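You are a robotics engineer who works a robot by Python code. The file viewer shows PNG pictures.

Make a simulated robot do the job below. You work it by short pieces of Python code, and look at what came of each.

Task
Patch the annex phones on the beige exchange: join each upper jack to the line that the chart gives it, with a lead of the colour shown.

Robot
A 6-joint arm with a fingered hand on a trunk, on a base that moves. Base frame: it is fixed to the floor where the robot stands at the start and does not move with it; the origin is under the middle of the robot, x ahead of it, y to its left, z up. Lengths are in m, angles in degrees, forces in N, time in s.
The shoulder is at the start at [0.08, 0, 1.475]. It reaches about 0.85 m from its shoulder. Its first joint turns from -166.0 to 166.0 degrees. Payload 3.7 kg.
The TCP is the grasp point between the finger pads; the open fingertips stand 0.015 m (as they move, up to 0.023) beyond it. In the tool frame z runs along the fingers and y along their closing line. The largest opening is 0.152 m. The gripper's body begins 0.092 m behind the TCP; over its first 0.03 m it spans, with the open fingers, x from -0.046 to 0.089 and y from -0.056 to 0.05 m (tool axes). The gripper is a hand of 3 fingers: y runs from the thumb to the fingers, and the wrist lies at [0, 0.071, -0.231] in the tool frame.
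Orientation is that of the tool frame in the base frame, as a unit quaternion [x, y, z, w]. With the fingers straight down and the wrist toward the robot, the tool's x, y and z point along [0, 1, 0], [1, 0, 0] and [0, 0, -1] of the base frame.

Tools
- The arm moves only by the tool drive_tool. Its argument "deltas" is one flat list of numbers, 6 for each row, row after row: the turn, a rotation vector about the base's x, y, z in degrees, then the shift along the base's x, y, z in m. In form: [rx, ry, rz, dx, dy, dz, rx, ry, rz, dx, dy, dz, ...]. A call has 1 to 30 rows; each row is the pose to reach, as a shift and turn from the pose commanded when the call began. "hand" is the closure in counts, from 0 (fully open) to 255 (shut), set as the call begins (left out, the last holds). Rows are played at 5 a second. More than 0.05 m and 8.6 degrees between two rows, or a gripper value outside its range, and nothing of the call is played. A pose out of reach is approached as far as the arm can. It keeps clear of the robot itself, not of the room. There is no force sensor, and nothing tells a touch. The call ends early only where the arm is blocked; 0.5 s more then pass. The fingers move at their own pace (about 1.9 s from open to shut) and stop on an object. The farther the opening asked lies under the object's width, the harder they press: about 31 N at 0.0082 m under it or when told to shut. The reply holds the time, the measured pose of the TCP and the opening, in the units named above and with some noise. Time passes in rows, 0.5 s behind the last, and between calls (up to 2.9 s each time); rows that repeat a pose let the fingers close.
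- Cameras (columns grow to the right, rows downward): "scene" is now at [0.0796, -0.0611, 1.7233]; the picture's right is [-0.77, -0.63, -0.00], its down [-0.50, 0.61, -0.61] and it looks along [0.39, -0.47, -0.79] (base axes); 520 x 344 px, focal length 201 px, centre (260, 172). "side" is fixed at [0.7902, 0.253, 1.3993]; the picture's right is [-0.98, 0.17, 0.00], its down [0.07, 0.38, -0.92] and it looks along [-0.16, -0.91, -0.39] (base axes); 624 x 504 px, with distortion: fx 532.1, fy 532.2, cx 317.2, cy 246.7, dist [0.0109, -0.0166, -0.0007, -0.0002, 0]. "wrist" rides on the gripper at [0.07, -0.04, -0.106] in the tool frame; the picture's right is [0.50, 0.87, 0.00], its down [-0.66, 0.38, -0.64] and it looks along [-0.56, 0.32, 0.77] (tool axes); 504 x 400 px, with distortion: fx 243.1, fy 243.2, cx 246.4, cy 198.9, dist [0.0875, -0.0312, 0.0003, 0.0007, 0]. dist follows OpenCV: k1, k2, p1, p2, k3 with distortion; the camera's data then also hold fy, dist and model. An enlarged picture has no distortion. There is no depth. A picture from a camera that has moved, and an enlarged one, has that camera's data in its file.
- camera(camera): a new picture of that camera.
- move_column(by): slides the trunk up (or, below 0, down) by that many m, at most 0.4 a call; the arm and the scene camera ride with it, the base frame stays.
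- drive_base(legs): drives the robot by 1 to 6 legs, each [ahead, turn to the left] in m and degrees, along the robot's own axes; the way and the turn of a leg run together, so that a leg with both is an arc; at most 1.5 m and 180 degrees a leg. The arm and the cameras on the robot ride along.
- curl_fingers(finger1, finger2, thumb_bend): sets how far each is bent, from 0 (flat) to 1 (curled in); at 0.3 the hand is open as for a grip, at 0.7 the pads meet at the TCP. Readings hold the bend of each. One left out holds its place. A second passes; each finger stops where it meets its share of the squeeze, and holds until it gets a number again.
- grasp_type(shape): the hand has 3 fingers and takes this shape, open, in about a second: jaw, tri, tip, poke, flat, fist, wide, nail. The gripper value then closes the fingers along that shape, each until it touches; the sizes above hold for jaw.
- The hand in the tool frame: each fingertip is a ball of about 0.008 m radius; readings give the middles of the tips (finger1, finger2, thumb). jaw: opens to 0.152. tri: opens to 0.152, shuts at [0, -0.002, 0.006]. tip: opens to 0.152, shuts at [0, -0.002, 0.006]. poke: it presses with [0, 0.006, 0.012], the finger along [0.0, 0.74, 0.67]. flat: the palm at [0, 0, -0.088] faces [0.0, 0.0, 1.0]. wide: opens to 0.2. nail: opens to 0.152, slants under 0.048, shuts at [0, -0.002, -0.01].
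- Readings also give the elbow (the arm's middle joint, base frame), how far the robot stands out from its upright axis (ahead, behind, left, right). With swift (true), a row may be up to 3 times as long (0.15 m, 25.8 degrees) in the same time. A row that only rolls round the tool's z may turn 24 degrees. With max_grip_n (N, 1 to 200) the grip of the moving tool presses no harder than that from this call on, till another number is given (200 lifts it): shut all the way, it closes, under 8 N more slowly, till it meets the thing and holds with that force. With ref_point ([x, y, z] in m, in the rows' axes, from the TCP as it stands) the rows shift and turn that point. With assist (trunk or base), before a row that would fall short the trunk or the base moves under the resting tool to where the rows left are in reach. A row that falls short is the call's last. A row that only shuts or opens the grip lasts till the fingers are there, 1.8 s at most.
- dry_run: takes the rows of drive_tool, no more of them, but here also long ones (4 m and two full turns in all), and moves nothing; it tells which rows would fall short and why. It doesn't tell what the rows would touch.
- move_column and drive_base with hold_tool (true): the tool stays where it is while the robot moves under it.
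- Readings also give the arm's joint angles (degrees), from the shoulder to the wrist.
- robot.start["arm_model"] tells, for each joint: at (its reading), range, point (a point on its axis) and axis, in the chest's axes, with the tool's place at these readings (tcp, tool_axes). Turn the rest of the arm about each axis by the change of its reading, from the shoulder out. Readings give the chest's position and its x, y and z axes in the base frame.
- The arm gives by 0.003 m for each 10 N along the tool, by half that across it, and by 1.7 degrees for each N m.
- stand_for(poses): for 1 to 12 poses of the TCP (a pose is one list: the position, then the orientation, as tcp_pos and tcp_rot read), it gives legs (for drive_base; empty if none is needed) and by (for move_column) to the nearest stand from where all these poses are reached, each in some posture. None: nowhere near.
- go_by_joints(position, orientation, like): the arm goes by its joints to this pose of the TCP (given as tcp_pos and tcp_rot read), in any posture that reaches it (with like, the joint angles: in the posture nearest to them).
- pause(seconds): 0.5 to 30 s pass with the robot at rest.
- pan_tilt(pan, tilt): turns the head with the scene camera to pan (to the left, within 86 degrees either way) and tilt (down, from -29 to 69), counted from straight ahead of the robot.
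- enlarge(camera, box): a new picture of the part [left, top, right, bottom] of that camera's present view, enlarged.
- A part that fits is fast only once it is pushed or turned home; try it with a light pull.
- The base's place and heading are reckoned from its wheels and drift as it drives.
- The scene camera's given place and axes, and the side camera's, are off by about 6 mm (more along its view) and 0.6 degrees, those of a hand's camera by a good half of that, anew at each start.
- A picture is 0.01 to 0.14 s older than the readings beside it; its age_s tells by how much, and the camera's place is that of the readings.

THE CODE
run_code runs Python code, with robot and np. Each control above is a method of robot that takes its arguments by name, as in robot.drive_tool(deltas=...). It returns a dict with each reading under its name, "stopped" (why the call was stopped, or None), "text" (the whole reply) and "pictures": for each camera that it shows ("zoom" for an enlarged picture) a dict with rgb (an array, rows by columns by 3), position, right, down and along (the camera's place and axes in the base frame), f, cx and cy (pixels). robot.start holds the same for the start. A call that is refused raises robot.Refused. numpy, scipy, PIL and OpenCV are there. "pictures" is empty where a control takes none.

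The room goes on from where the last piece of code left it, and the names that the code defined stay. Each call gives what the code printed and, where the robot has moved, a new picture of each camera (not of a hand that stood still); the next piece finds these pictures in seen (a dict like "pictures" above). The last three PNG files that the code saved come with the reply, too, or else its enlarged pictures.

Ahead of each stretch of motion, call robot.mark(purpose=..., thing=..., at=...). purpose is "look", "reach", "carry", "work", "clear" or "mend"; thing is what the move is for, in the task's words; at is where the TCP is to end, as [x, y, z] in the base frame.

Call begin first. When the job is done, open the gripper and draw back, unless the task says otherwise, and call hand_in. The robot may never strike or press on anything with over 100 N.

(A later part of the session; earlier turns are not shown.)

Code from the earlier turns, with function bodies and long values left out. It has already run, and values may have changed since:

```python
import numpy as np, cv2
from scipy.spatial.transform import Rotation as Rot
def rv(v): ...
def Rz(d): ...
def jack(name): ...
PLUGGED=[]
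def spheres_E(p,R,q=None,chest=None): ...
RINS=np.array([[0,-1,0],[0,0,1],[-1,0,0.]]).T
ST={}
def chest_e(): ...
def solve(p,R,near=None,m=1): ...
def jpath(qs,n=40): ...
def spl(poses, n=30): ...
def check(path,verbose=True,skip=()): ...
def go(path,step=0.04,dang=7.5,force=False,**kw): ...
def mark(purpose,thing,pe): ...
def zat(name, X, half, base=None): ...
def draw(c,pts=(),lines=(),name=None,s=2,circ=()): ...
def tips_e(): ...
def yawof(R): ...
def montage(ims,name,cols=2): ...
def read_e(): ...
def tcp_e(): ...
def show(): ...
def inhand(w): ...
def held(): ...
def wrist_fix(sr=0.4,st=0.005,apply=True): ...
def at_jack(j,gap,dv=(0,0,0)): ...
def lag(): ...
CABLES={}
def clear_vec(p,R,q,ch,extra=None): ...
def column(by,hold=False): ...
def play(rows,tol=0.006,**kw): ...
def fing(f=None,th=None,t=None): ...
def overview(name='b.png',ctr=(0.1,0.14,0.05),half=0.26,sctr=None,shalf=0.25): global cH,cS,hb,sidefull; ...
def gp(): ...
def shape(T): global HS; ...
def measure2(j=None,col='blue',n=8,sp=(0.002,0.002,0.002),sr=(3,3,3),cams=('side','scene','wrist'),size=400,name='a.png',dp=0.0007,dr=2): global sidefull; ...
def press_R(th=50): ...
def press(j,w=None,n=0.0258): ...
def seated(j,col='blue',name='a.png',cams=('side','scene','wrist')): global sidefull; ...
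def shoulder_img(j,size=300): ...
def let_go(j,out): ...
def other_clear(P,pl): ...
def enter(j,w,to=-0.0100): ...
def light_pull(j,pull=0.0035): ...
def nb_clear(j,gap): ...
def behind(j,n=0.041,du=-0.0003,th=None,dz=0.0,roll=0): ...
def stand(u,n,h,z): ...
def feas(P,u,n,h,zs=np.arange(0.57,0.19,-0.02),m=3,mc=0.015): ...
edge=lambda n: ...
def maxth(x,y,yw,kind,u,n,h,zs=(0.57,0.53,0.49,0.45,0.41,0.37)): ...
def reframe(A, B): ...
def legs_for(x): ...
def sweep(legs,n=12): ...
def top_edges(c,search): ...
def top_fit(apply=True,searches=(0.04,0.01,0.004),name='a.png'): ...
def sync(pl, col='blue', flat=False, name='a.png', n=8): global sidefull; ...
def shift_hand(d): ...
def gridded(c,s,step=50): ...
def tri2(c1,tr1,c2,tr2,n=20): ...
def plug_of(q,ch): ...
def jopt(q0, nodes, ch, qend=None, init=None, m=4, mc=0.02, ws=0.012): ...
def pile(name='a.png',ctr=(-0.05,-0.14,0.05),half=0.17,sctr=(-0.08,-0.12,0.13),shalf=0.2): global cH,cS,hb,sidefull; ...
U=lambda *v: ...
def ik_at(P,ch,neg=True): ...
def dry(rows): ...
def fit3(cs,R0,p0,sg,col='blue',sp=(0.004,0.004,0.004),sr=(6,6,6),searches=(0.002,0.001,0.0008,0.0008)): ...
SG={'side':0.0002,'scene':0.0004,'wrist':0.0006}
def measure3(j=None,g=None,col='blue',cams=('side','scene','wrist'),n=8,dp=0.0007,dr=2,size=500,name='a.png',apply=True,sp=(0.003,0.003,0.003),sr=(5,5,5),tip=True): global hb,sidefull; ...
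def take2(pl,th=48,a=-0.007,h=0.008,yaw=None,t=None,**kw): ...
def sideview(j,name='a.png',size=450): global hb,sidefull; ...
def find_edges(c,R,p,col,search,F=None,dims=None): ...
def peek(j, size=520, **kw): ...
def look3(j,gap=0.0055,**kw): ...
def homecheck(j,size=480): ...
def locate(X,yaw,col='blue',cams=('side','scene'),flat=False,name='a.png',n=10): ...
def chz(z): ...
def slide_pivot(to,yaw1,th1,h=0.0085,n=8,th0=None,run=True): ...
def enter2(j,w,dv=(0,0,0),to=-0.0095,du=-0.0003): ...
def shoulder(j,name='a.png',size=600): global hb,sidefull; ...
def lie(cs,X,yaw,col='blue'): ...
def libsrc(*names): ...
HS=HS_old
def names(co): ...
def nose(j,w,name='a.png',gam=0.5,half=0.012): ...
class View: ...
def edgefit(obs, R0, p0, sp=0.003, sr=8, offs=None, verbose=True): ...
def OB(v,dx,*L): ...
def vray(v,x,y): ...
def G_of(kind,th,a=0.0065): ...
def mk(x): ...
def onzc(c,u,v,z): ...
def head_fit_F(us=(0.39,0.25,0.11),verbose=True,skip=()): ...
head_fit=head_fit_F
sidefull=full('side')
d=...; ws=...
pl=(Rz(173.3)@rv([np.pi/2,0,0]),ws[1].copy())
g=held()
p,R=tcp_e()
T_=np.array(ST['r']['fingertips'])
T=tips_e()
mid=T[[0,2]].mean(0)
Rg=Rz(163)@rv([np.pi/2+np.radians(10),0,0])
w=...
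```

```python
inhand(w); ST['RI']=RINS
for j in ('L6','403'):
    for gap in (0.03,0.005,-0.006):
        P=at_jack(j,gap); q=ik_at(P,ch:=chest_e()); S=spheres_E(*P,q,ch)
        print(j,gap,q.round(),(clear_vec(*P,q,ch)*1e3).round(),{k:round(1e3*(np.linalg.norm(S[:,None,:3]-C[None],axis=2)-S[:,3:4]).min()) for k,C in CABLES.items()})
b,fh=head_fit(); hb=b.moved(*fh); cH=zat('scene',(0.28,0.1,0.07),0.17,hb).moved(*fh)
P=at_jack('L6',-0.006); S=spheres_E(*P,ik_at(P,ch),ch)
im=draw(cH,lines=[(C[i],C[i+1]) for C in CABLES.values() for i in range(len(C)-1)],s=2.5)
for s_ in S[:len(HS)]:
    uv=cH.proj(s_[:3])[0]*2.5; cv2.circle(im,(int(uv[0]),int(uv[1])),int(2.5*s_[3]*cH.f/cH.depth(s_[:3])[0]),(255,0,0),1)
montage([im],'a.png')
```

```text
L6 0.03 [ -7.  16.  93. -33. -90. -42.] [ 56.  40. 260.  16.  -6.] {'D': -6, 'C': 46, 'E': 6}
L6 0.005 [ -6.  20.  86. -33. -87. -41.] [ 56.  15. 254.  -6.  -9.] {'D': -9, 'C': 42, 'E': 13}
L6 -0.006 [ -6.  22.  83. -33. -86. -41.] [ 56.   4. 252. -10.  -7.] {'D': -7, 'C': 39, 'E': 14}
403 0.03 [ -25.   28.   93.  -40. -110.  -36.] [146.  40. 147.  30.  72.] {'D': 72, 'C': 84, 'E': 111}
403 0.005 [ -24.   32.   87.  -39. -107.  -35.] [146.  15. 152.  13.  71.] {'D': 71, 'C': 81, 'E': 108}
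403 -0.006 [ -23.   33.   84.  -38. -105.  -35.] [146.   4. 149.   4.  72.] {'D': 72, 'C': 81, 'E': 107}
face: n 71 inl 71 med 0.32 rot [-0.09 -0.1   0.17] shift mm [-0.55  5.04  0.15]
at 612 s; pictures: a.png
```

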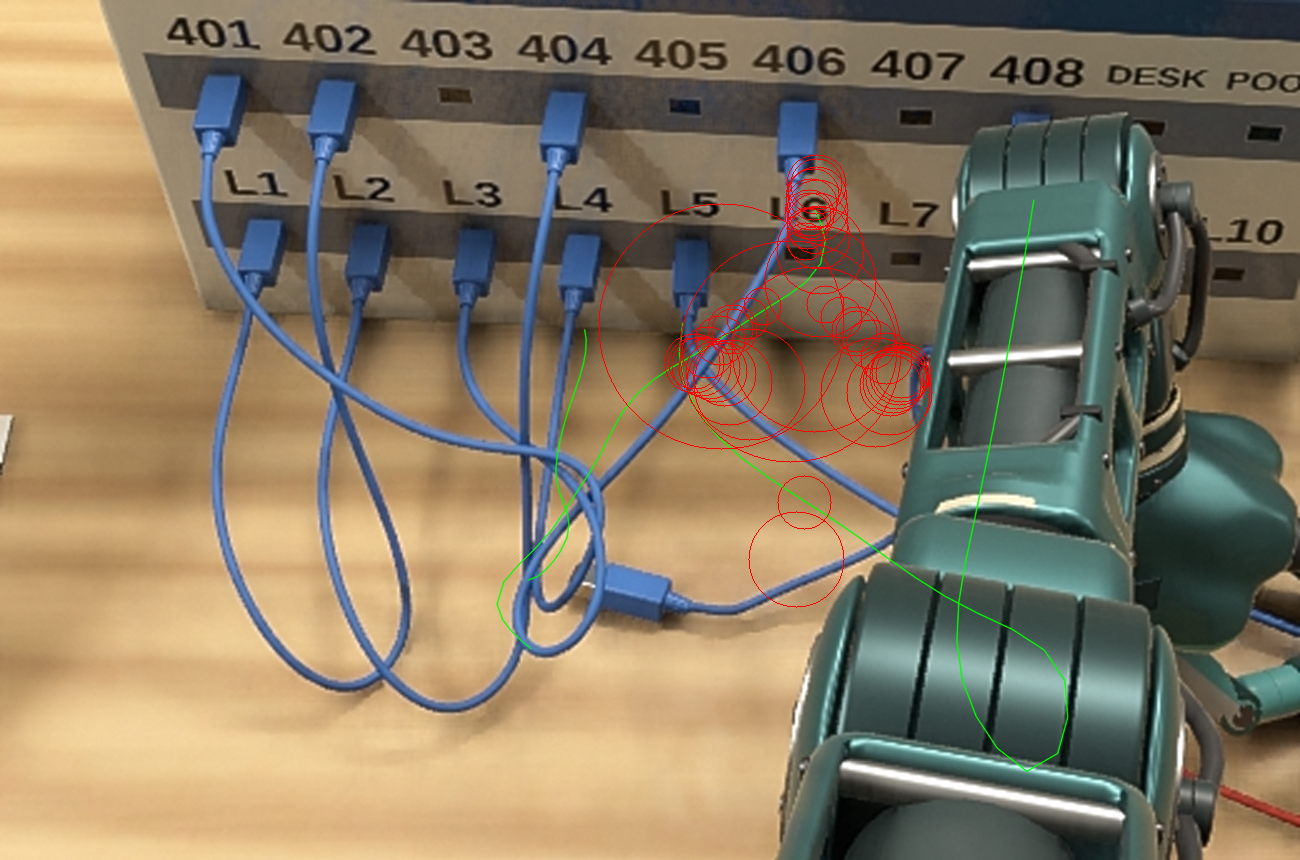

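```python
ch=chz(0.575); qa=solve(*tcp_e(),m=-1); qe=ik_at(at_jack('403',0.03,(0,0,0.01)),ch); print(qa.round(),qe.round())
nodes=[((-0.02,0.22,0.10),0.012,None,U(-0.9,-0.3,0,0.5)),((0.02,0.29,0.18),0.012,None,U(-0.5,-0.8,0.1,0.5)),((0.07,0.32,0.30),0.012,None,U(-0.1,-0.7,0.7,0.4)),((0.12,0.31,0.42),0.012,U(-1,0,0,0.5),U(0,-0.35,1,0.35)),((0.15,0.29,0.50),0.008,U(-1,0,0,0.3),U(0,-0.3,1,0.3)),
 ((0.21,0.265,0.44),0.01,U(-1,0,0,0.3),U(0.1,-0.5,0.9,0.35)),((0.29,0.21,0.35),0.012,U(-1,0,0,0.3),U(0.1,-0.85,0.5,0.35)),((0.345,0.13,0.24),0.012,U(-1,0,0,0.2),U(0,-1,0.15,0.2))]
init=[[15,20,70,-25,-105,35],[15,0,105,-30,-100,10],[10,-20,125,-35,-70,-10],[5,-25,135,-40,-40,-15],[0,-20,140,-40,-30,-20],[-10,-15,135,-40,-45,-25],[-20,0,125,-40,-70,-30],[-25,15,105,-40,-95,-33]]
Q6=jopt(qa,nodes,ch,qend=qe,init=init,mc=0.03)
```

```text
[  11.   42.   38.  -18. -104.   52.] [ -25.   26.   89.  -38. -104.  -31.]
[   7    8   94  -45 -111   13] [-0.02   0.219  0.099] a [-0.93 -0.3   0.22] w [-0.32  0.95 -0.05] {'table': 76, 'exch': 193}
[ -4 -19 125 -65 -97 -12] [0.02  0.29  0.179] a [-0.53 -0.75  0.41] w [-0.73  0.64  0.24] {'table': 135, 'exch': 281}
[-12 -41 140 -82 -74   4] [0.07 0.32 0.3 ] a [-0.09 -0.69  0.72] w [-0.87  0.41  0.28] {'table': 210, 'exch': 320}
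[-11 -39 143 -93 -57  29] [0.12 0.31 0.42] a [-0.02 -0.27  0.96] w [-0.96  0.26  0.05] {'table': 269, 'exch': 350}
[-12 -27 143 -98 -53  34] [0.151 0.29  0.499] a [-0.01  0.01  1.  ] w [-0.98  0.19 -0.02] {'table': 302, 'exch': 323}
[-32 -27 143 -90 -68  14] [0.21  0.264 0.439] a [ 0.03 -0.28  0.96] w [-0.99  0.11  0.06] {'table': 290, 'exch': 323}
[-42  -9 143 -68 -94 -22] [0.29  0.209 0.349] a [ 0.02 -0.74  0.67] w [-1.    0.01  0.04] {'table': 254, 'exch': 239}
[ -32   13  119  -49 -111  -36] [0.345 0.13  0.24 ] a [ 0.   -0.98  0.2 ] w [-1.   -0.    0.01] {'table': 219, 'exch': 125}
at 612 s; pictures: none, as the robot has not moved
```

```python
nodes=[((-0.035,0.16,0.12),0.012,None,U(-0.9,0.0,0.1,0.5)),((-0.045,0.16,0.23),0.012,None,U(-0.7,-0.4,0.5,0.5)),((-0.03,0.16,0.36),0.012,None,U(-0.3,-0.4,0.85,0.4)),((0.0,0.175,0.48),0.012,U(-1,0,0,0.6),U(0,-0.3,1,0.35)),((0.05,0.24,0.53),0.01,U(-1,0,0,0.5),U(0,-0.2,1,0.35)),((0.115,0.285,0.525),0.008,U(-1,0,0,0.4),U(0,-0.2,1,0.35)),((0.15,0.285,0.48),0.008,U(-1,0,0,0.3),U(0,-0.2,1,0.3)),
 ((0.21,0.26,0.43),0.01,U(-1,0,0,0.3),U(0.1,-0.5,0.9,0.35)),((0.29,0.205,0.345),0.012,U(-1,0,0,0.3),U(0.1,-0.85,0.5,0.35)),((0.345,0.13,0.24),0.012,U(-1,0,0,0.2),U(0,-1,0.15,0.2))]
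init=[[10,20,75,-35,-100,35],[10,0,100,-55,-80,25],[10,-10,120,-70,-55,25],[10,-10,130,-80,-40,30],[5,-20,138,-90,-40,32],[-5,-25,143,-95,-48,34]]+list(Q6[4:])
Q6b=jopt(qa,nodes,ch,qend=qe,init=init,mc=0.03)
```

```text
[   8   21   79  -37 -110   32] [-0.035  0.16   0.12 ] a [-0.98 -0.01  0.2 ] w [-0.07  0.96 -0.26] {'table': 95, 'exch': 120}
[  9   4 109 -54 -91   9] [-0.045  0.16   0.23 ] a [-0.75 -0.35  0.56] w [-0.55  0.79 -0.25] {'table': 150, 'exch': 145}
[ 15  -4 124 -61 -62  -3] [-0.03  0.16  0.36] a [-0.34 -0.41  0.85] w [-0.83  0.55 -0.06] {'table': 221, 'exch': 191}
[ 22  -4 131 -61 -38  -2] [0.    0.175 0.48 ] a [-0.03 -0.19  0.98] w [-0.92  0.39  0.04] {'table': 234, 'exch': 240}
[ 22 -12 139 -71 -27  16] [0.05  0.24  0.529] a [0.03 0.04 1.  ] w [-0.96  0.26  0.02] {'table': 260, 'exch': 289}
[ 13 -24 143 -91 -26  40] [0.115 0.284 0.524] a [0.   0.1  0.99] w [-1.    0.1  -0.01] {'table': 299, 'exch': 315}
[ -3 -31 143 -93 -40  36] [0.15  0.285 0.48 ] a [-0.01 -0.05  1.  ] w [-1.    0.09 -0.01] {'table': 303, 'exch': 319}
[-28 -28 143 -86 -63  14] [0.21  0.259 0.429] a [ 0.04 -0.3   0.95] w [-1.    0.06  0.06] {'table': 282, 'exch': 317}
[-40  -9 143 -65 -93 -23] [0.29  0.205 0.344] a [ 0.03 -0.76  0.65] w [-1.   -0.01  0.03] {'table': 252, 'exch': 233}
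[ -31   13  119  -48 -111  -36] [0.345 0.13  0.24 ] a [ 0.01 -0.98  0.2 ] w [-1.   -0.01  0.  ] {'table': 219, 'exch': 125}
at 612 s; pictures: none, as the robot has not moved
```

```python
mark('carry',ST['what']+' to jack 403',at_jack('403',-0.0127)[0])
column(0.049); qa=solve(*tcp_e(),m=-1)
path=jpath([qa]+list(Q6b)+[qe],12); ok,best=check(path); print(dry(path[4::5]))
if ok: go(path[:42],step=0.028,dang=7); show()
overview(ctr=(0.12,0.15,0.05),half=0.2,sctr=(0.1,0.15,0.1),shalf=0.2)
```

```text
ok qmin [ -40.  -31.   42.  -93. -111.  -36.] qmax [ 22.  40. 143. -19. -26.  51.] end [ -25.   26.   89.  -38. -104.  -31.] jump 3.5 {'table': 52, 'exch': 39, 'chart': 146, 'plugs': 30}
would fall short: row 14, 15, 16, 17, 18, 19, 20, 21, 22, 23, 24, 25, 26 (row 14: the arm would meet the robot's body; short by 0.017 m and 2.0 degrees; another posture of the arm reaches the last pose; with assist the robot looks for a place from which the rows are in reach)
fingertips at the last pose, as now bent (base frame): [[0.866, -0.524, 1.082], [0.843, -0.532, 1.104], [0.842, -0.514, 1.083]]
ok qmin [   8.   -4.   42.  -61. -110.   -3.] qmax [ 14.  40. 123. -19. -64.  51.] end [ 14.  -4. 123. -61. -64.  -3.] jump 3.5 {'table': 52, 'exch': 59, 'chart': 357, 'plugs': 61}
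t 616.6 cmd [-0.0265  0.1742  0.3437] read-cmd mm [-1.3  1.6 -0.8] 0.3 q [ 14.6  -3.9 122.7 -60.7 -64.2  -2.9] bend [0.64, 0.64, 0.69] tips [[0.0159, 0.0091, 0.0083], [-0.0172, 0.01, 0.0058], [0.0003, -0.0119, 0.0069]]
face: n 83 inl 83 med 0.29 rot [-0.08 -0.1   0.15] shift mm [-0.46  5.05  0.14]
at 617 s; pictures: scene, wrist, side, b.png
```

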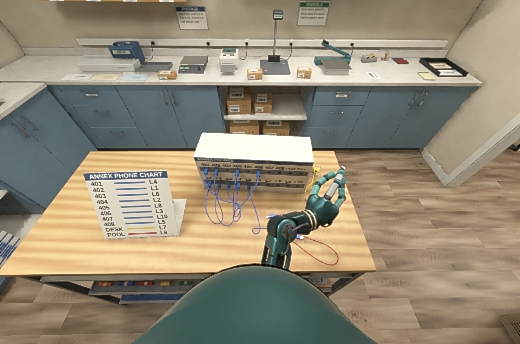

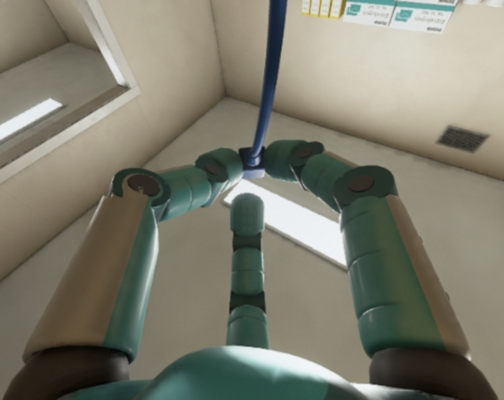

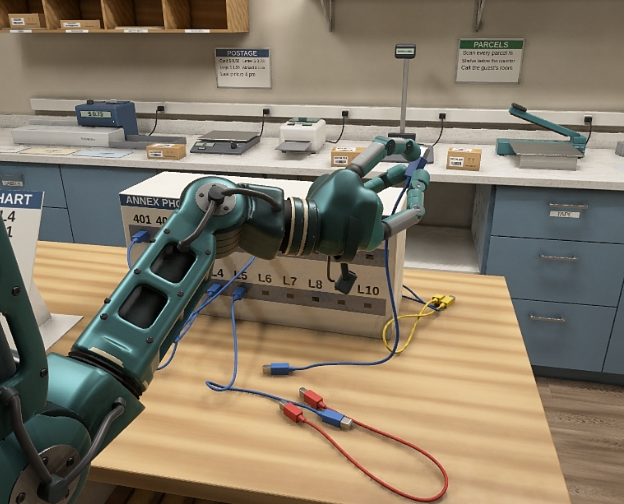

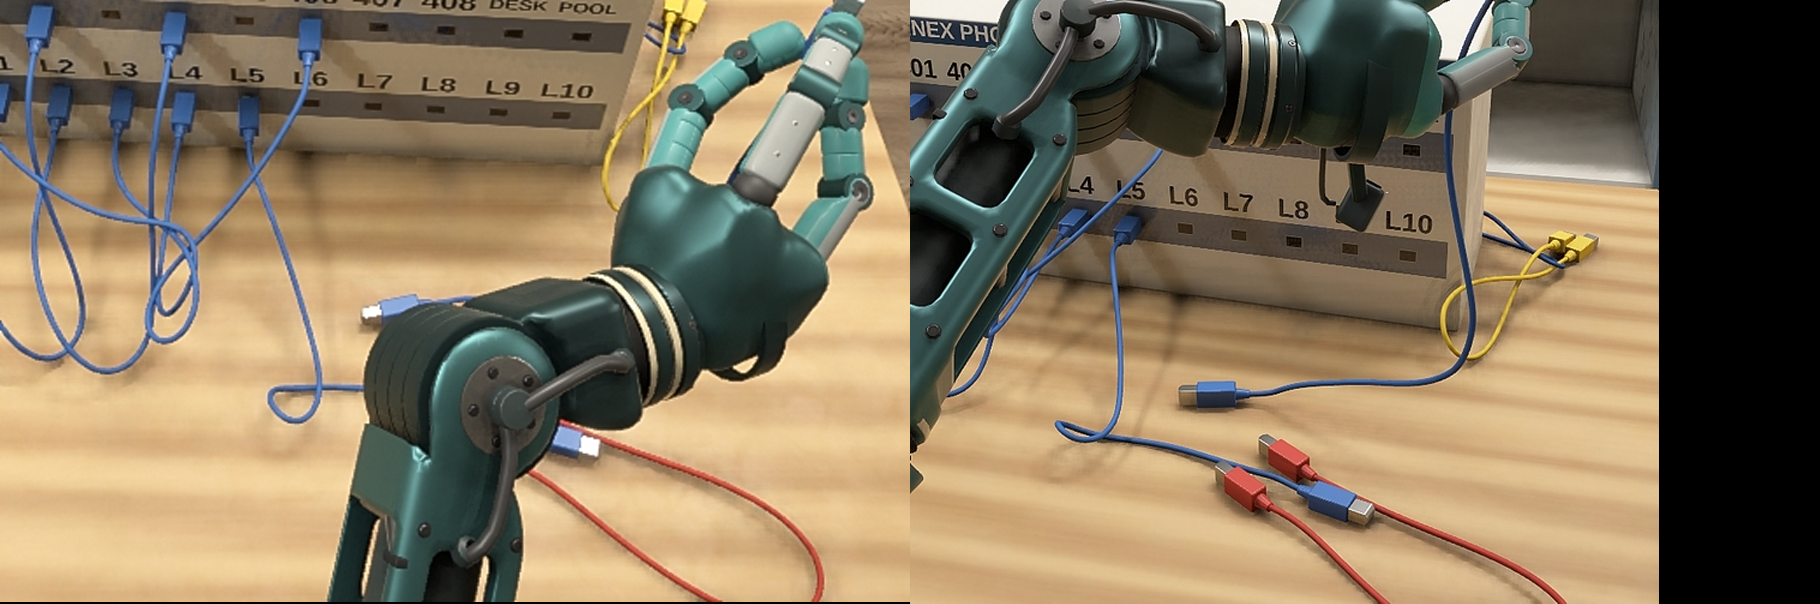

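```python
PLUGGED.remove('408')
X2=onzc(sidefull,277,369,0.007); XE=onzc(sidefull,333,420,0.007); print(X2,XE)
v1=View(zat('side',X2,0.03,sidefull),X2,0.03,600); v2=View(zat('side',XE,0.05,sidefull),XE+[0.02,0,0],0.06,600); X5=jack('L5')+[0,0.008,0]; v3=View(zat('side',X5,0.03,sidefull),X5,0.02,600)
montage([v1.img(gam=0.8),v2.img(gam=0.8),v3.img(gam=0.7)],'a.png',cols=3)
```

```text
[0.1587 0.1365 0.007 ] [0.0477 0.2273 0.007 ]
at 617 s; pictures: a.png
```

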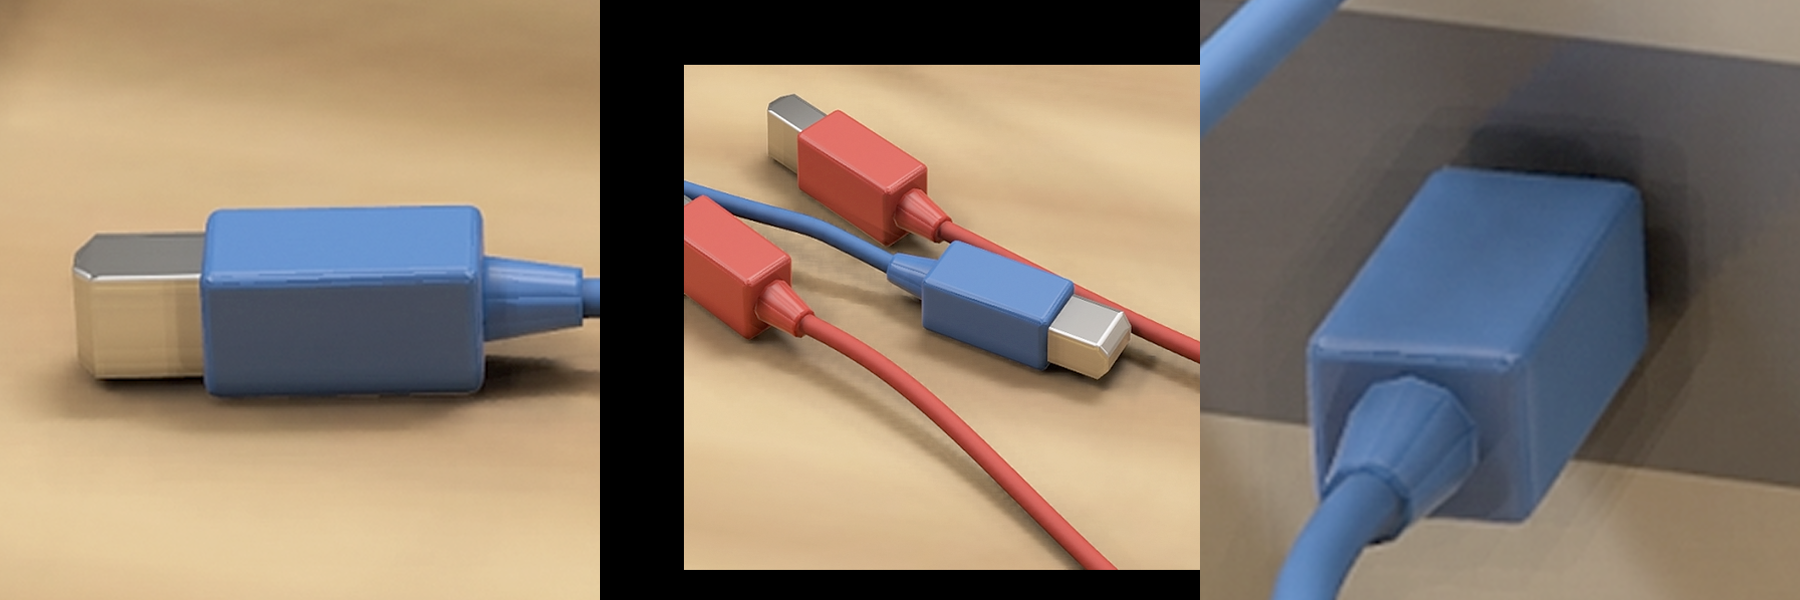

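```python
def envelope(path,ch=None,verbose=True,u0=0.2):
    ch=ch or chest_e(); m=[]
    for p,R in path:
        S=spheres_E(p,R,ik_at((p,R),ch),ch); k=(S[:,0]+S[:,3]>u0)&(S[:,0]-S[:,3]<0.52)&(S[:,1]-S[:,3]<0.27)
        m.append((S[k,2]-S[k,3]-(0.155-0.55*np.clip(S[k,1]-0.06,0,0.15))).min() if k.any() else 1)
    if verbose: print('above leads mm',(np.array(m)[::max(1,len(m)//14)]*1e3).round().astype(int),round(1e3*min(m)))
    return min(m)
ch=chest_e(); qa=solve(*tcp_e(),m=-1); print(held()[1])
nodes=[((0.06,0.205,0.32),0.012,None,U(-0.1,-0.65,0.7,0.5)),((0.18,0.215,0.295),0.012,U(-1,0,0,0.5),U(0,-0.8,0.55,0.4)),((0.29,0.185,0.255),0.012,U(-1,0,0,0.3),U(0,-0.95,0.3,0.35)),((0.35,0.12,0.20),0.01,U(-1,0,0,0.15),U(0,-1,0.1,0.15))]
Q7=jopt(qa,nodes,ch,qend=qe,init=[[5,-10,125,-60,-70,-10],[-15,-10,130,-55,-85,-20],[-30,0,125,-50,-100,-30],[-28,15,110,-45,-108,-33]],mc=0.03)
path=jpath([qa]+list(Q7)+[qe],12); ok,best=check(path); envelope(path); print(dry(path[2::3]))
```

```text
[-0.033   0.1594  0.3449]
[ -1 -16 136 -66 -73 -17] [0.06  0.205 0.32 ] a [-0.19 -0.68  0.71] w [-0.89  0.43  0.17] {'table': 218, 'exch': 216}
[-21 -18 143 -59 -85 -25] [0.18  0.214 0.295] a [-0.05 -0.82  0.57] w [-0.98  0.14  0.12] {'table': 216, 'exch': 222}
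[ -31   -3  136  -51 -104  -32] [0.29  0.185 0.255] a [ 0.   -0.94  0.35] w [-1.   -0.01 -0.  ] {'table': 211, 'exch': 185}
[ -30   15  111  -44 -110  -34] [0.35 0.12 0.2 ] a [ 0.   -0.99  0.11] w [-1. -0. -0.] {'table': 192, 'exch': 107}
ok qmin [ -31.  -18.   89.  -66. -110.  -34.] qmax [ 13.  26. 143. -38. -65.  -5.] end [ -25.   26.   89.  -38. -104.  -31.] jump 2.2 {'table': 156, 'exch': 39, 'chart': 144, 'plugs': 30}
above leads mm [1000 1000 1000 1000 1000  202  186  175  171  158  132  102   74   50   24] 4
every row is in reach
fingertips at the last pose, as now bent (base frame): [[0.86, -0.536, 1.065], [0.837, -0.544, 1.087], [0.836, -0.525, 1.066]]
at 617 s; pictures: scene, wrist, side
```

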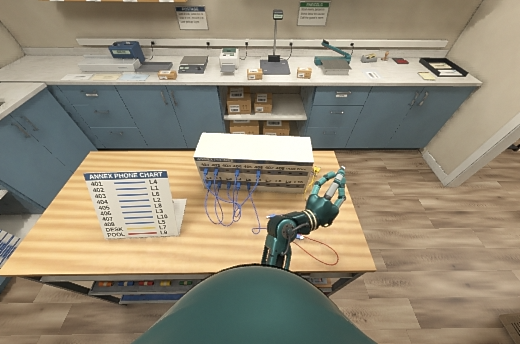

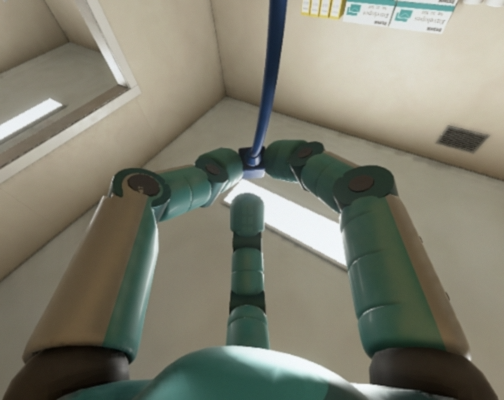

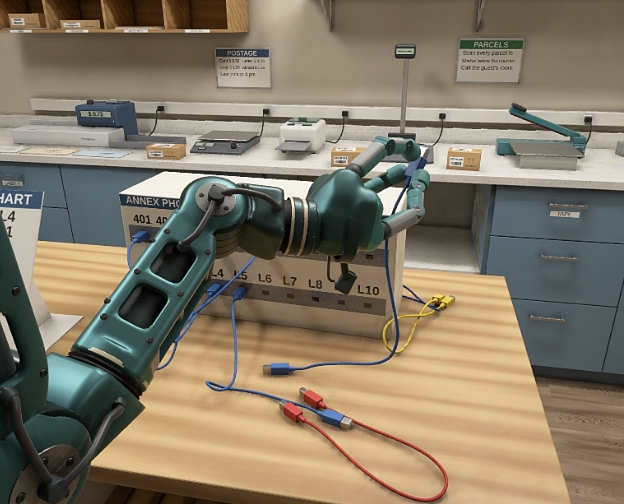

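```python
go(path,step=0.028,dang=7); lag(); show()
wrist_fix(sr=0.4,st=0.005)
w=measure3('403',dr=2,dp=0.0007,sp=(0.002,0.002,0.002),sr=(5,5,5),size=600)
```

```text
ok qmin [ -31.  -18.   89.  -66. -110.  -34.] qmax [ 13.  26. 143. -38. -65.  -5.] end [ -25.   26.   89.  -38. -104.  -31.] jump 2.2 {'table': 156, 'exch': 39, 'chart': 144, 'plugs': 30}
lag mm [0.5 1.6 1.1] rot [-0.2  0.2  0.1] tips [[0.0159, 0.0091, 0.0083], [-0.0172, 0.01, 0.0058], [0.0003, -0.0119, 0.0069]]
t 621.6 cmd [0.3591 0.0653 0.1747] read-cmd mm [0.5 1.6 1.1] 0.3 q [ -25.2   25.7   88.8  -38.7 -104.   -31.4] bend [0.64, 0.64, 0.69] tips [[0.0159, 0.0091, 0.0083], [-0.0172, 0.01, 0.0058], [0.0003, -0.0119, 0.0069]]
face: n 13 inl 13 med 0.23 rot [-0.33  0.18  0.14] shift mm [-1.35  0.97 -2.44]
score 32.6 n [16, 24] med 0.19 offsets [[0.1, 0.1, -0.0], [-0.0, -0.0, 0.0], [-1.0, -0.7, 0.2]]
   tip-jack [-0.27 29.64 10.15] angles [-1.2  2.4  3.6]
   pinch in plug [[-9.6, 2.3, -13.1], [-8.7, 3.0, 13.1]]
at 622 s; pictures: scene, wrist, side, a.png
```

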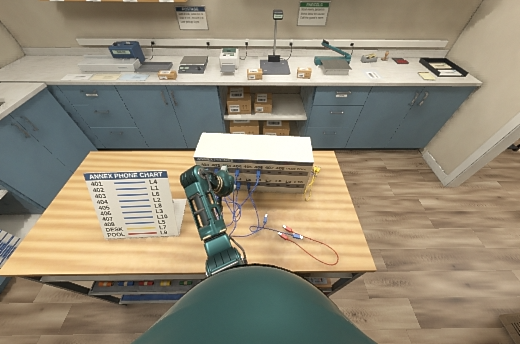

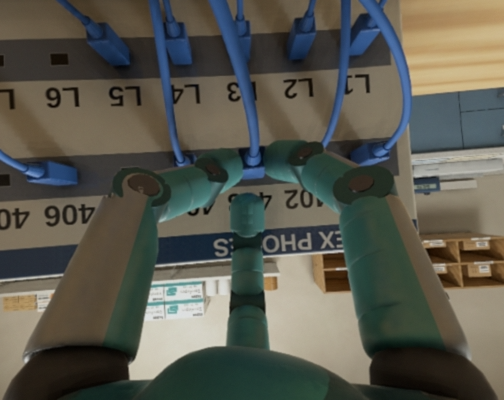

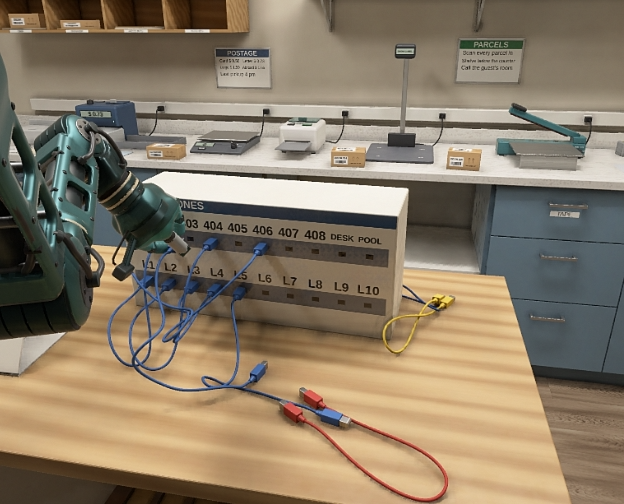

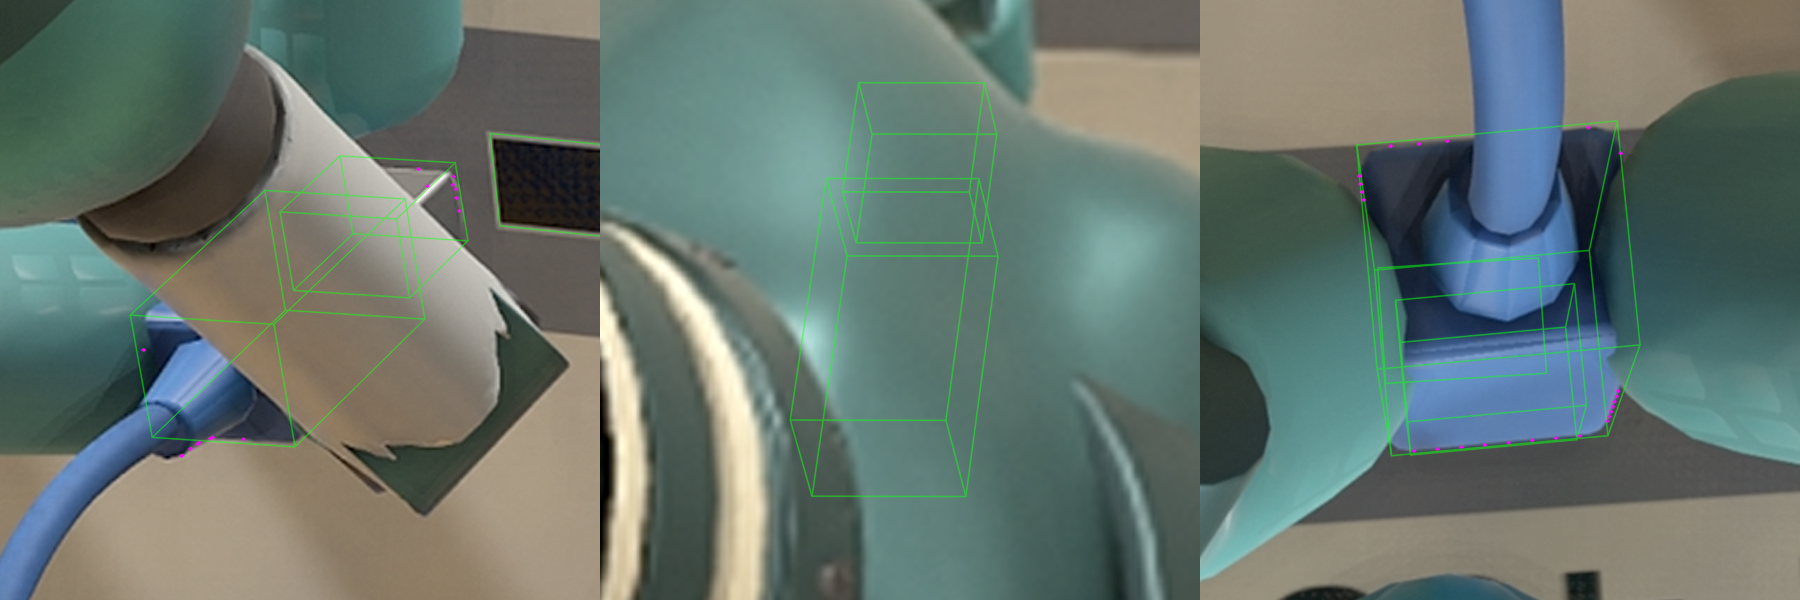

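```python
inhand(w); ST['RI']=RINS
path=spl([at_jack('403',0.015,(0,0,0.002)),at_jack('403',0.004)],10); go(path,step=0.012,dang=3); lag()
wrist_fix(sr=0.25,st=0.003)
w=measure3('403',cams=('side','wrist'),dr=0.8,dp=0.0005,sp=(0.002,0.001,0.001),sr=(2,2,2),size=900)
```

```text
ok qmin [ -25.   26.   78.  -38. -105.  -31.] qmax [ -23.   32.   88.  -36. -103.  -29.] end [ -23.   32.   78.  -36. -103.  -29.] jump 0.7 {'table': 146, 'exch': 12, 'chart': 148, 'plugs': 12}
lag mm [-0.1 -0.2 -0.3] rot [ 0.3  0.2 -0.3] tips [[0.0159, 0.0091, 0.0083], [-0.0172, 0.01, 0.0058], [0.0003, -0.0119, 0.0069]]
face: n 13 inl 13 med 0.33 rot [ 0.    0.05 -0.12] shift mm [ 1.15  0.83 -0.78]
score 28.8 n [12, 20] med 0.2 offsets [[0.1, 0.1, -0.0], [-0.7, -0.5, 0.3]]
   tip-jack [ 0.14  3.59 -0.43] angles [-0.5 -0.3  0.5]
   pinch in plug [[-10.3, 2.6, -12.9], [-9.3, 3.1, 13.3]]
at 623 s; pictures: scene, wrist, side, a.png
```

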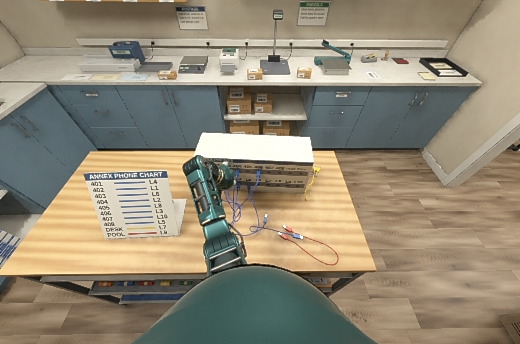

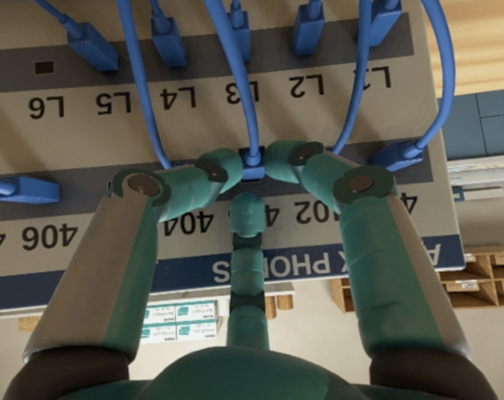

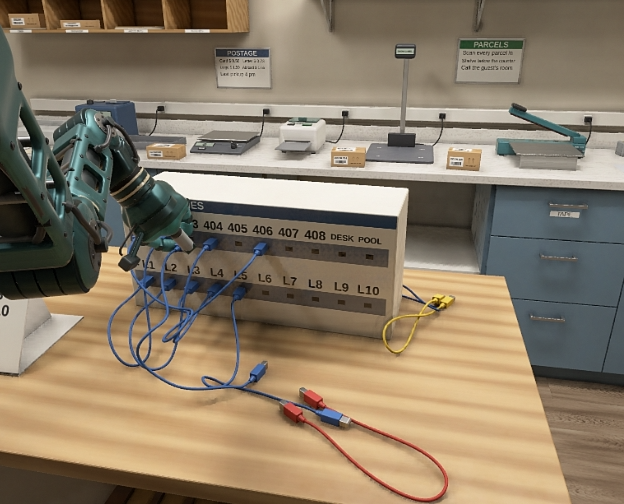

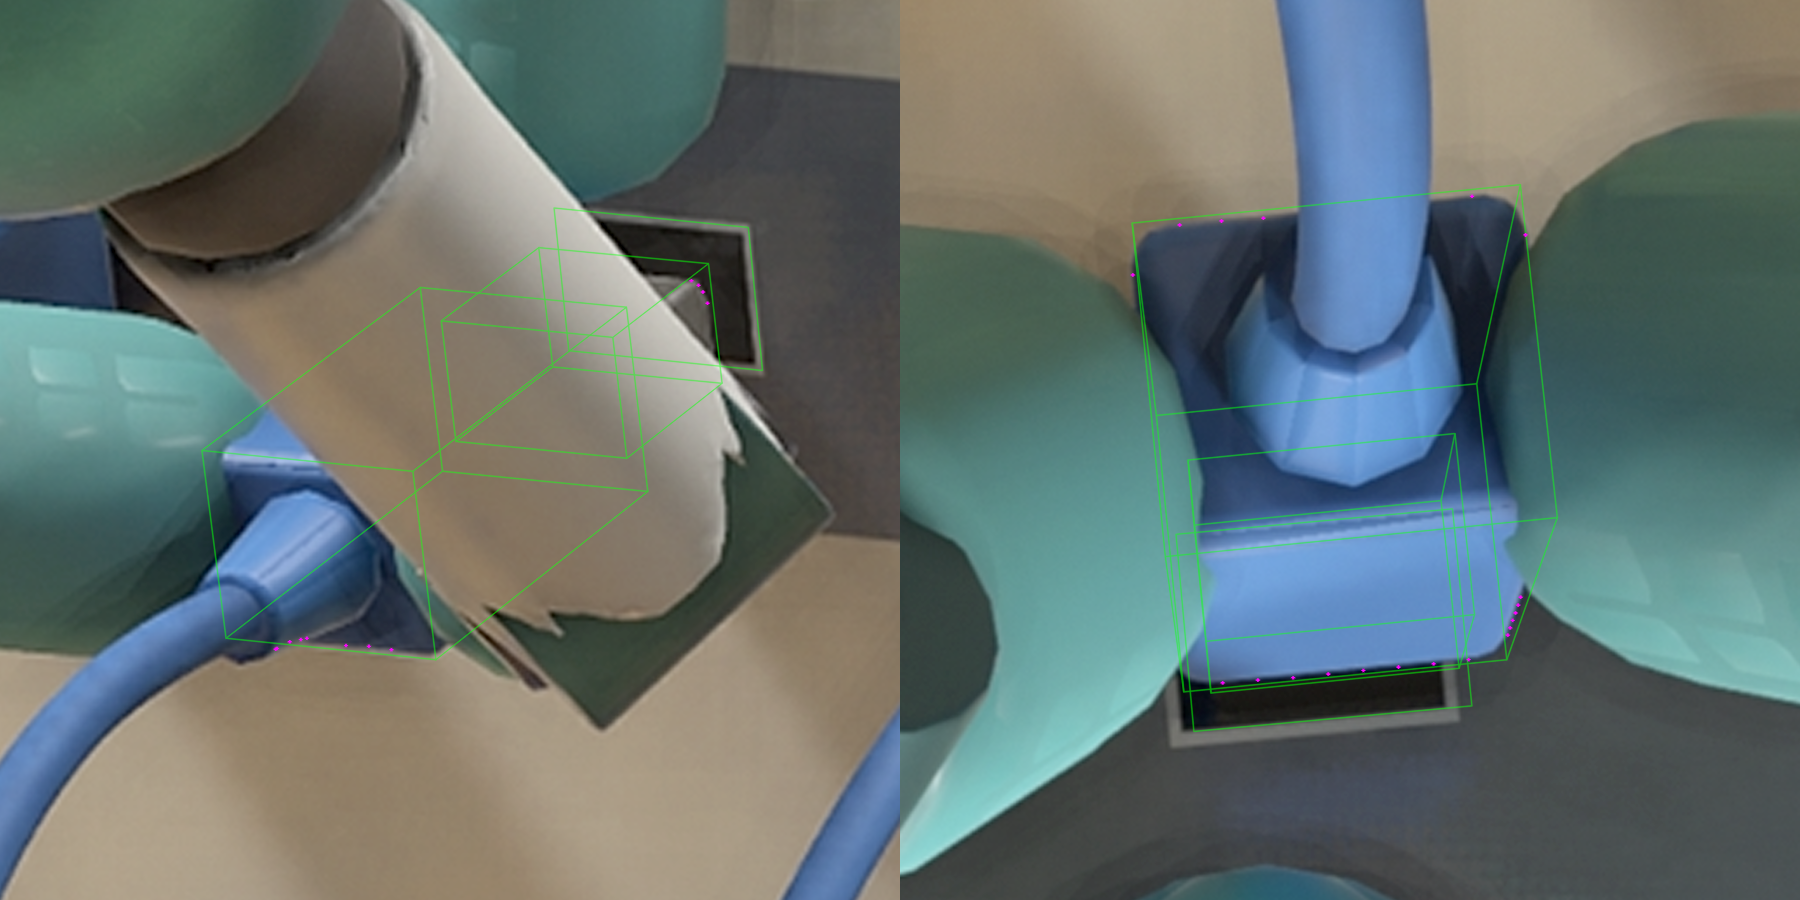

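```python
print(SG); wrist_fix(sr=0.2,st=0.002)
SG0=dict(SG); SG['wrist']=0.00015; SG['side']=0.0001
w2=measure3('403',(w[0],w[1]+[0.0008,-0.0015,-0.0007]),cams=('side','wrist'),dr=0.8,dp=0.0005,sp=(0.003,0.001,0.001),sr=(2,2,2),size=900,apply=False)
SG.update(SG0)
```

```text
{'side': 0.0002, 'scene': 0.0004, 'wrist': 0.0006}
face: n 13 inl 13 med 0.35 rot [-0.01  0.02 -0.03] shift mm [ 0.77  0.48 -0.28]
score 28.1 n [12, 20] med 0.19 offsets [[0.0, 0.0, -0.1], [-0.0, -0.1, 0.1]]
   tip-jack [ 0.93  2.2  -0.77] angles [-0.6 -0.5  1. ]
   pinch in plug [[-12.2, 3.1, -12.7], [-11.1, 3.5, 13.5]]
at 623 s; pictures: a.png
```

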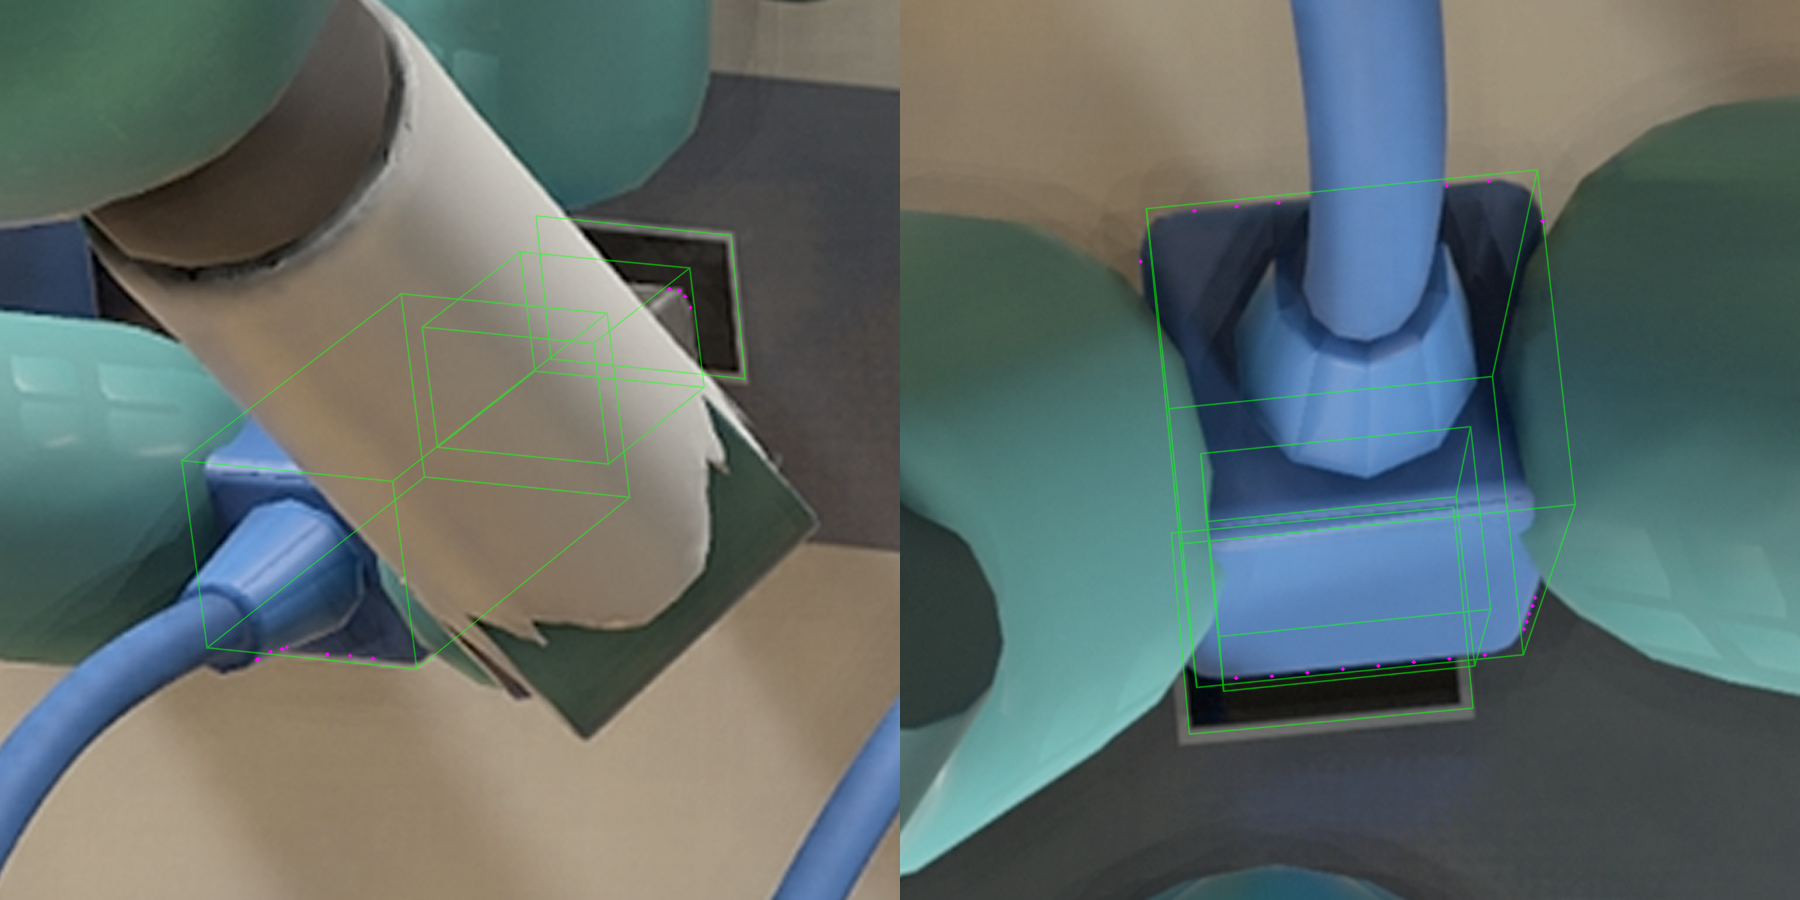

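```python
inhand(w2); p,R=tcp_e(); mark('work',ST['what']+' into jack 403',at_jack('403',-0.007)[0])
def tight(j,g=None,cams=('side','wrist'),size=900,**kw):
    SG0=dict(SG); SG['wrist']=0.0002; SG['side']=0.0001
    try: return measure3(j,g,cams=cams,dr=0.6,dp=0.0004,n=6,sp=(0.002,0.001,0.001),sr=(2,2,2),size=size,apply=False,**kw)
    finally: SG.update(SG0)
play([(p+[-0.0009,-0.0004,0.0009],R),(p+[-0.0009,-0.0015,0.0009],R)]); lag()
wrist_fix(sr=0.2,st=0.002); w=tight('403')
```

```text
lag mm [ 0.9  0.5 -0.2] rot [ 0.3  0.1 -0.1] tips [[0.0159, 0.0091, 0.0083], [-0.0172, 0.01, 0.0058], [0.0003, -0.0119, 0.0069]]
face: n 14 inl 14 med 0.28 rot [0.05 0.03 0.03] shift mm [0.08 0.18 0.12]
score 27.8 n [12, 20] med 0.23 offsets [[0.0, 0.0, -0.1], [-0.0, -0.1, 0.2]]
   tip-jack [0.14 0.85 0.26] angles [-0.7 -0.5  1.1]
   pinch in plug [[-12.3, 3.0, -12.7], [-11.2, 3.4, 13.5]]
at 623 s; pictures: scene, wrist, side, a.png
```

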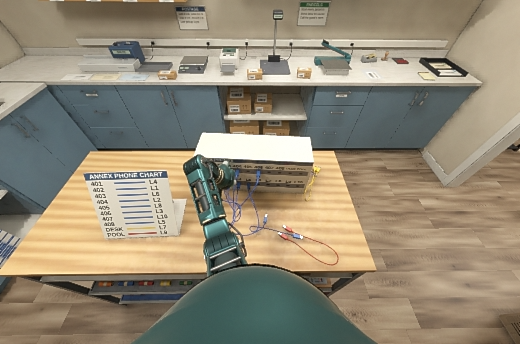

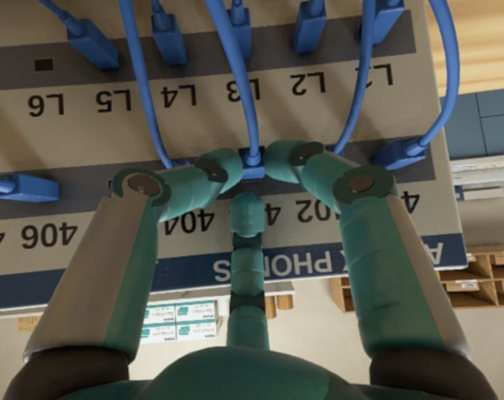

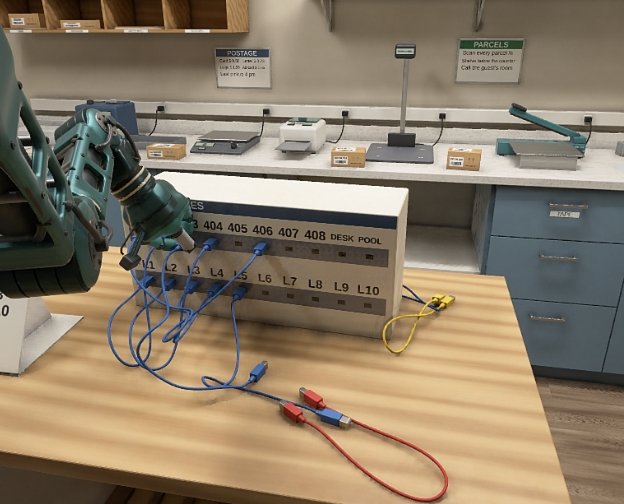

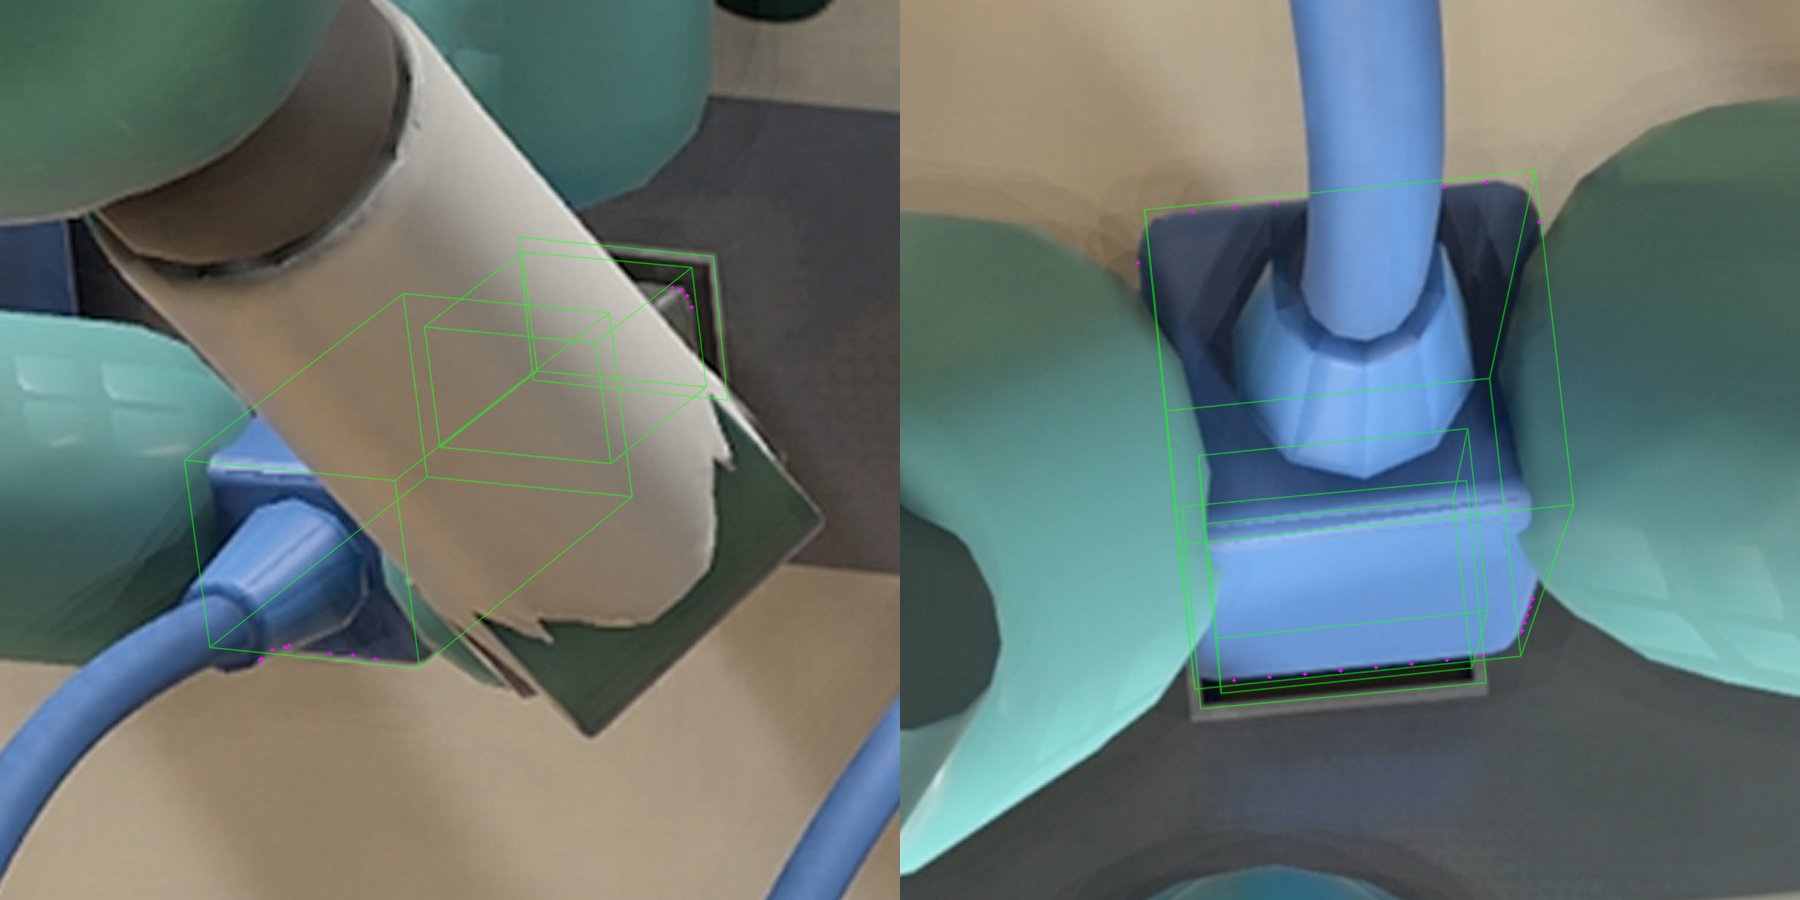

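```python
ok=enter2('403',w,dv=(0,0,0.0001),to=-0.0085,du=0); print(ok)
def peek2(j,**kw):
    cmd0=ST['cmd']; tb0=ST['tbe'].copy(); ST['cmd']=(cmd0[0]+[0,read_e()[0][1]-cmd0[0][1],0],cmd0[1])
    wrist_fix(sr=0.25,st=0.003); w=tight(j,tip=False,**kw)
    print('   actual-cmd',((ST['cmd'][0]-cmd0[0])*1e3).round(2)); ST['act']=ST['cmd']; ST['cmd']=cmd0; ST['tbe']=tb0; return w
w=peek2('403',size=700)
```

```text
lag mm [ 0.9  1.7 -0.4] rot [ 0.2 -0.1 -0.1] tips [[0.0159, 0.0091, 0.0083], [-0.0172, 0.01, 0.0058], [0.0003, -0.0119, 0.0069]]
held back mm 1.6
lag mm [ 0.8  2.4 -0.4] rot [ 0.3  0.1 -0. ] tips [[0.0159, 0.0091, 0.0083], [-0.0172, 0.01, 0.0058], [0.0003, -0.0119, 0.0069]]
True
face: n 12 inl 12 med 0.35 rot [ 0.05 -0.02  0.04] shift mm [ 0.21 -0.44  0.94]
score 20.8 n [9, 15] med 0.19 offsets [[-0.0, 0.0, -0.1], [0.0, -0.1, 0.2]]
   tip-jack [ 0.1  -5.05  1.03] angles [-0.6 -0.5  0.7]
   pinch in plug [[-10.8, 2.6, -12.9], [-9.7, 3.0, 13.3]]
   actual-cmd [0.31 1.98 0.82]
at 625 s; pictures: scene, wrist, side, a.png
```

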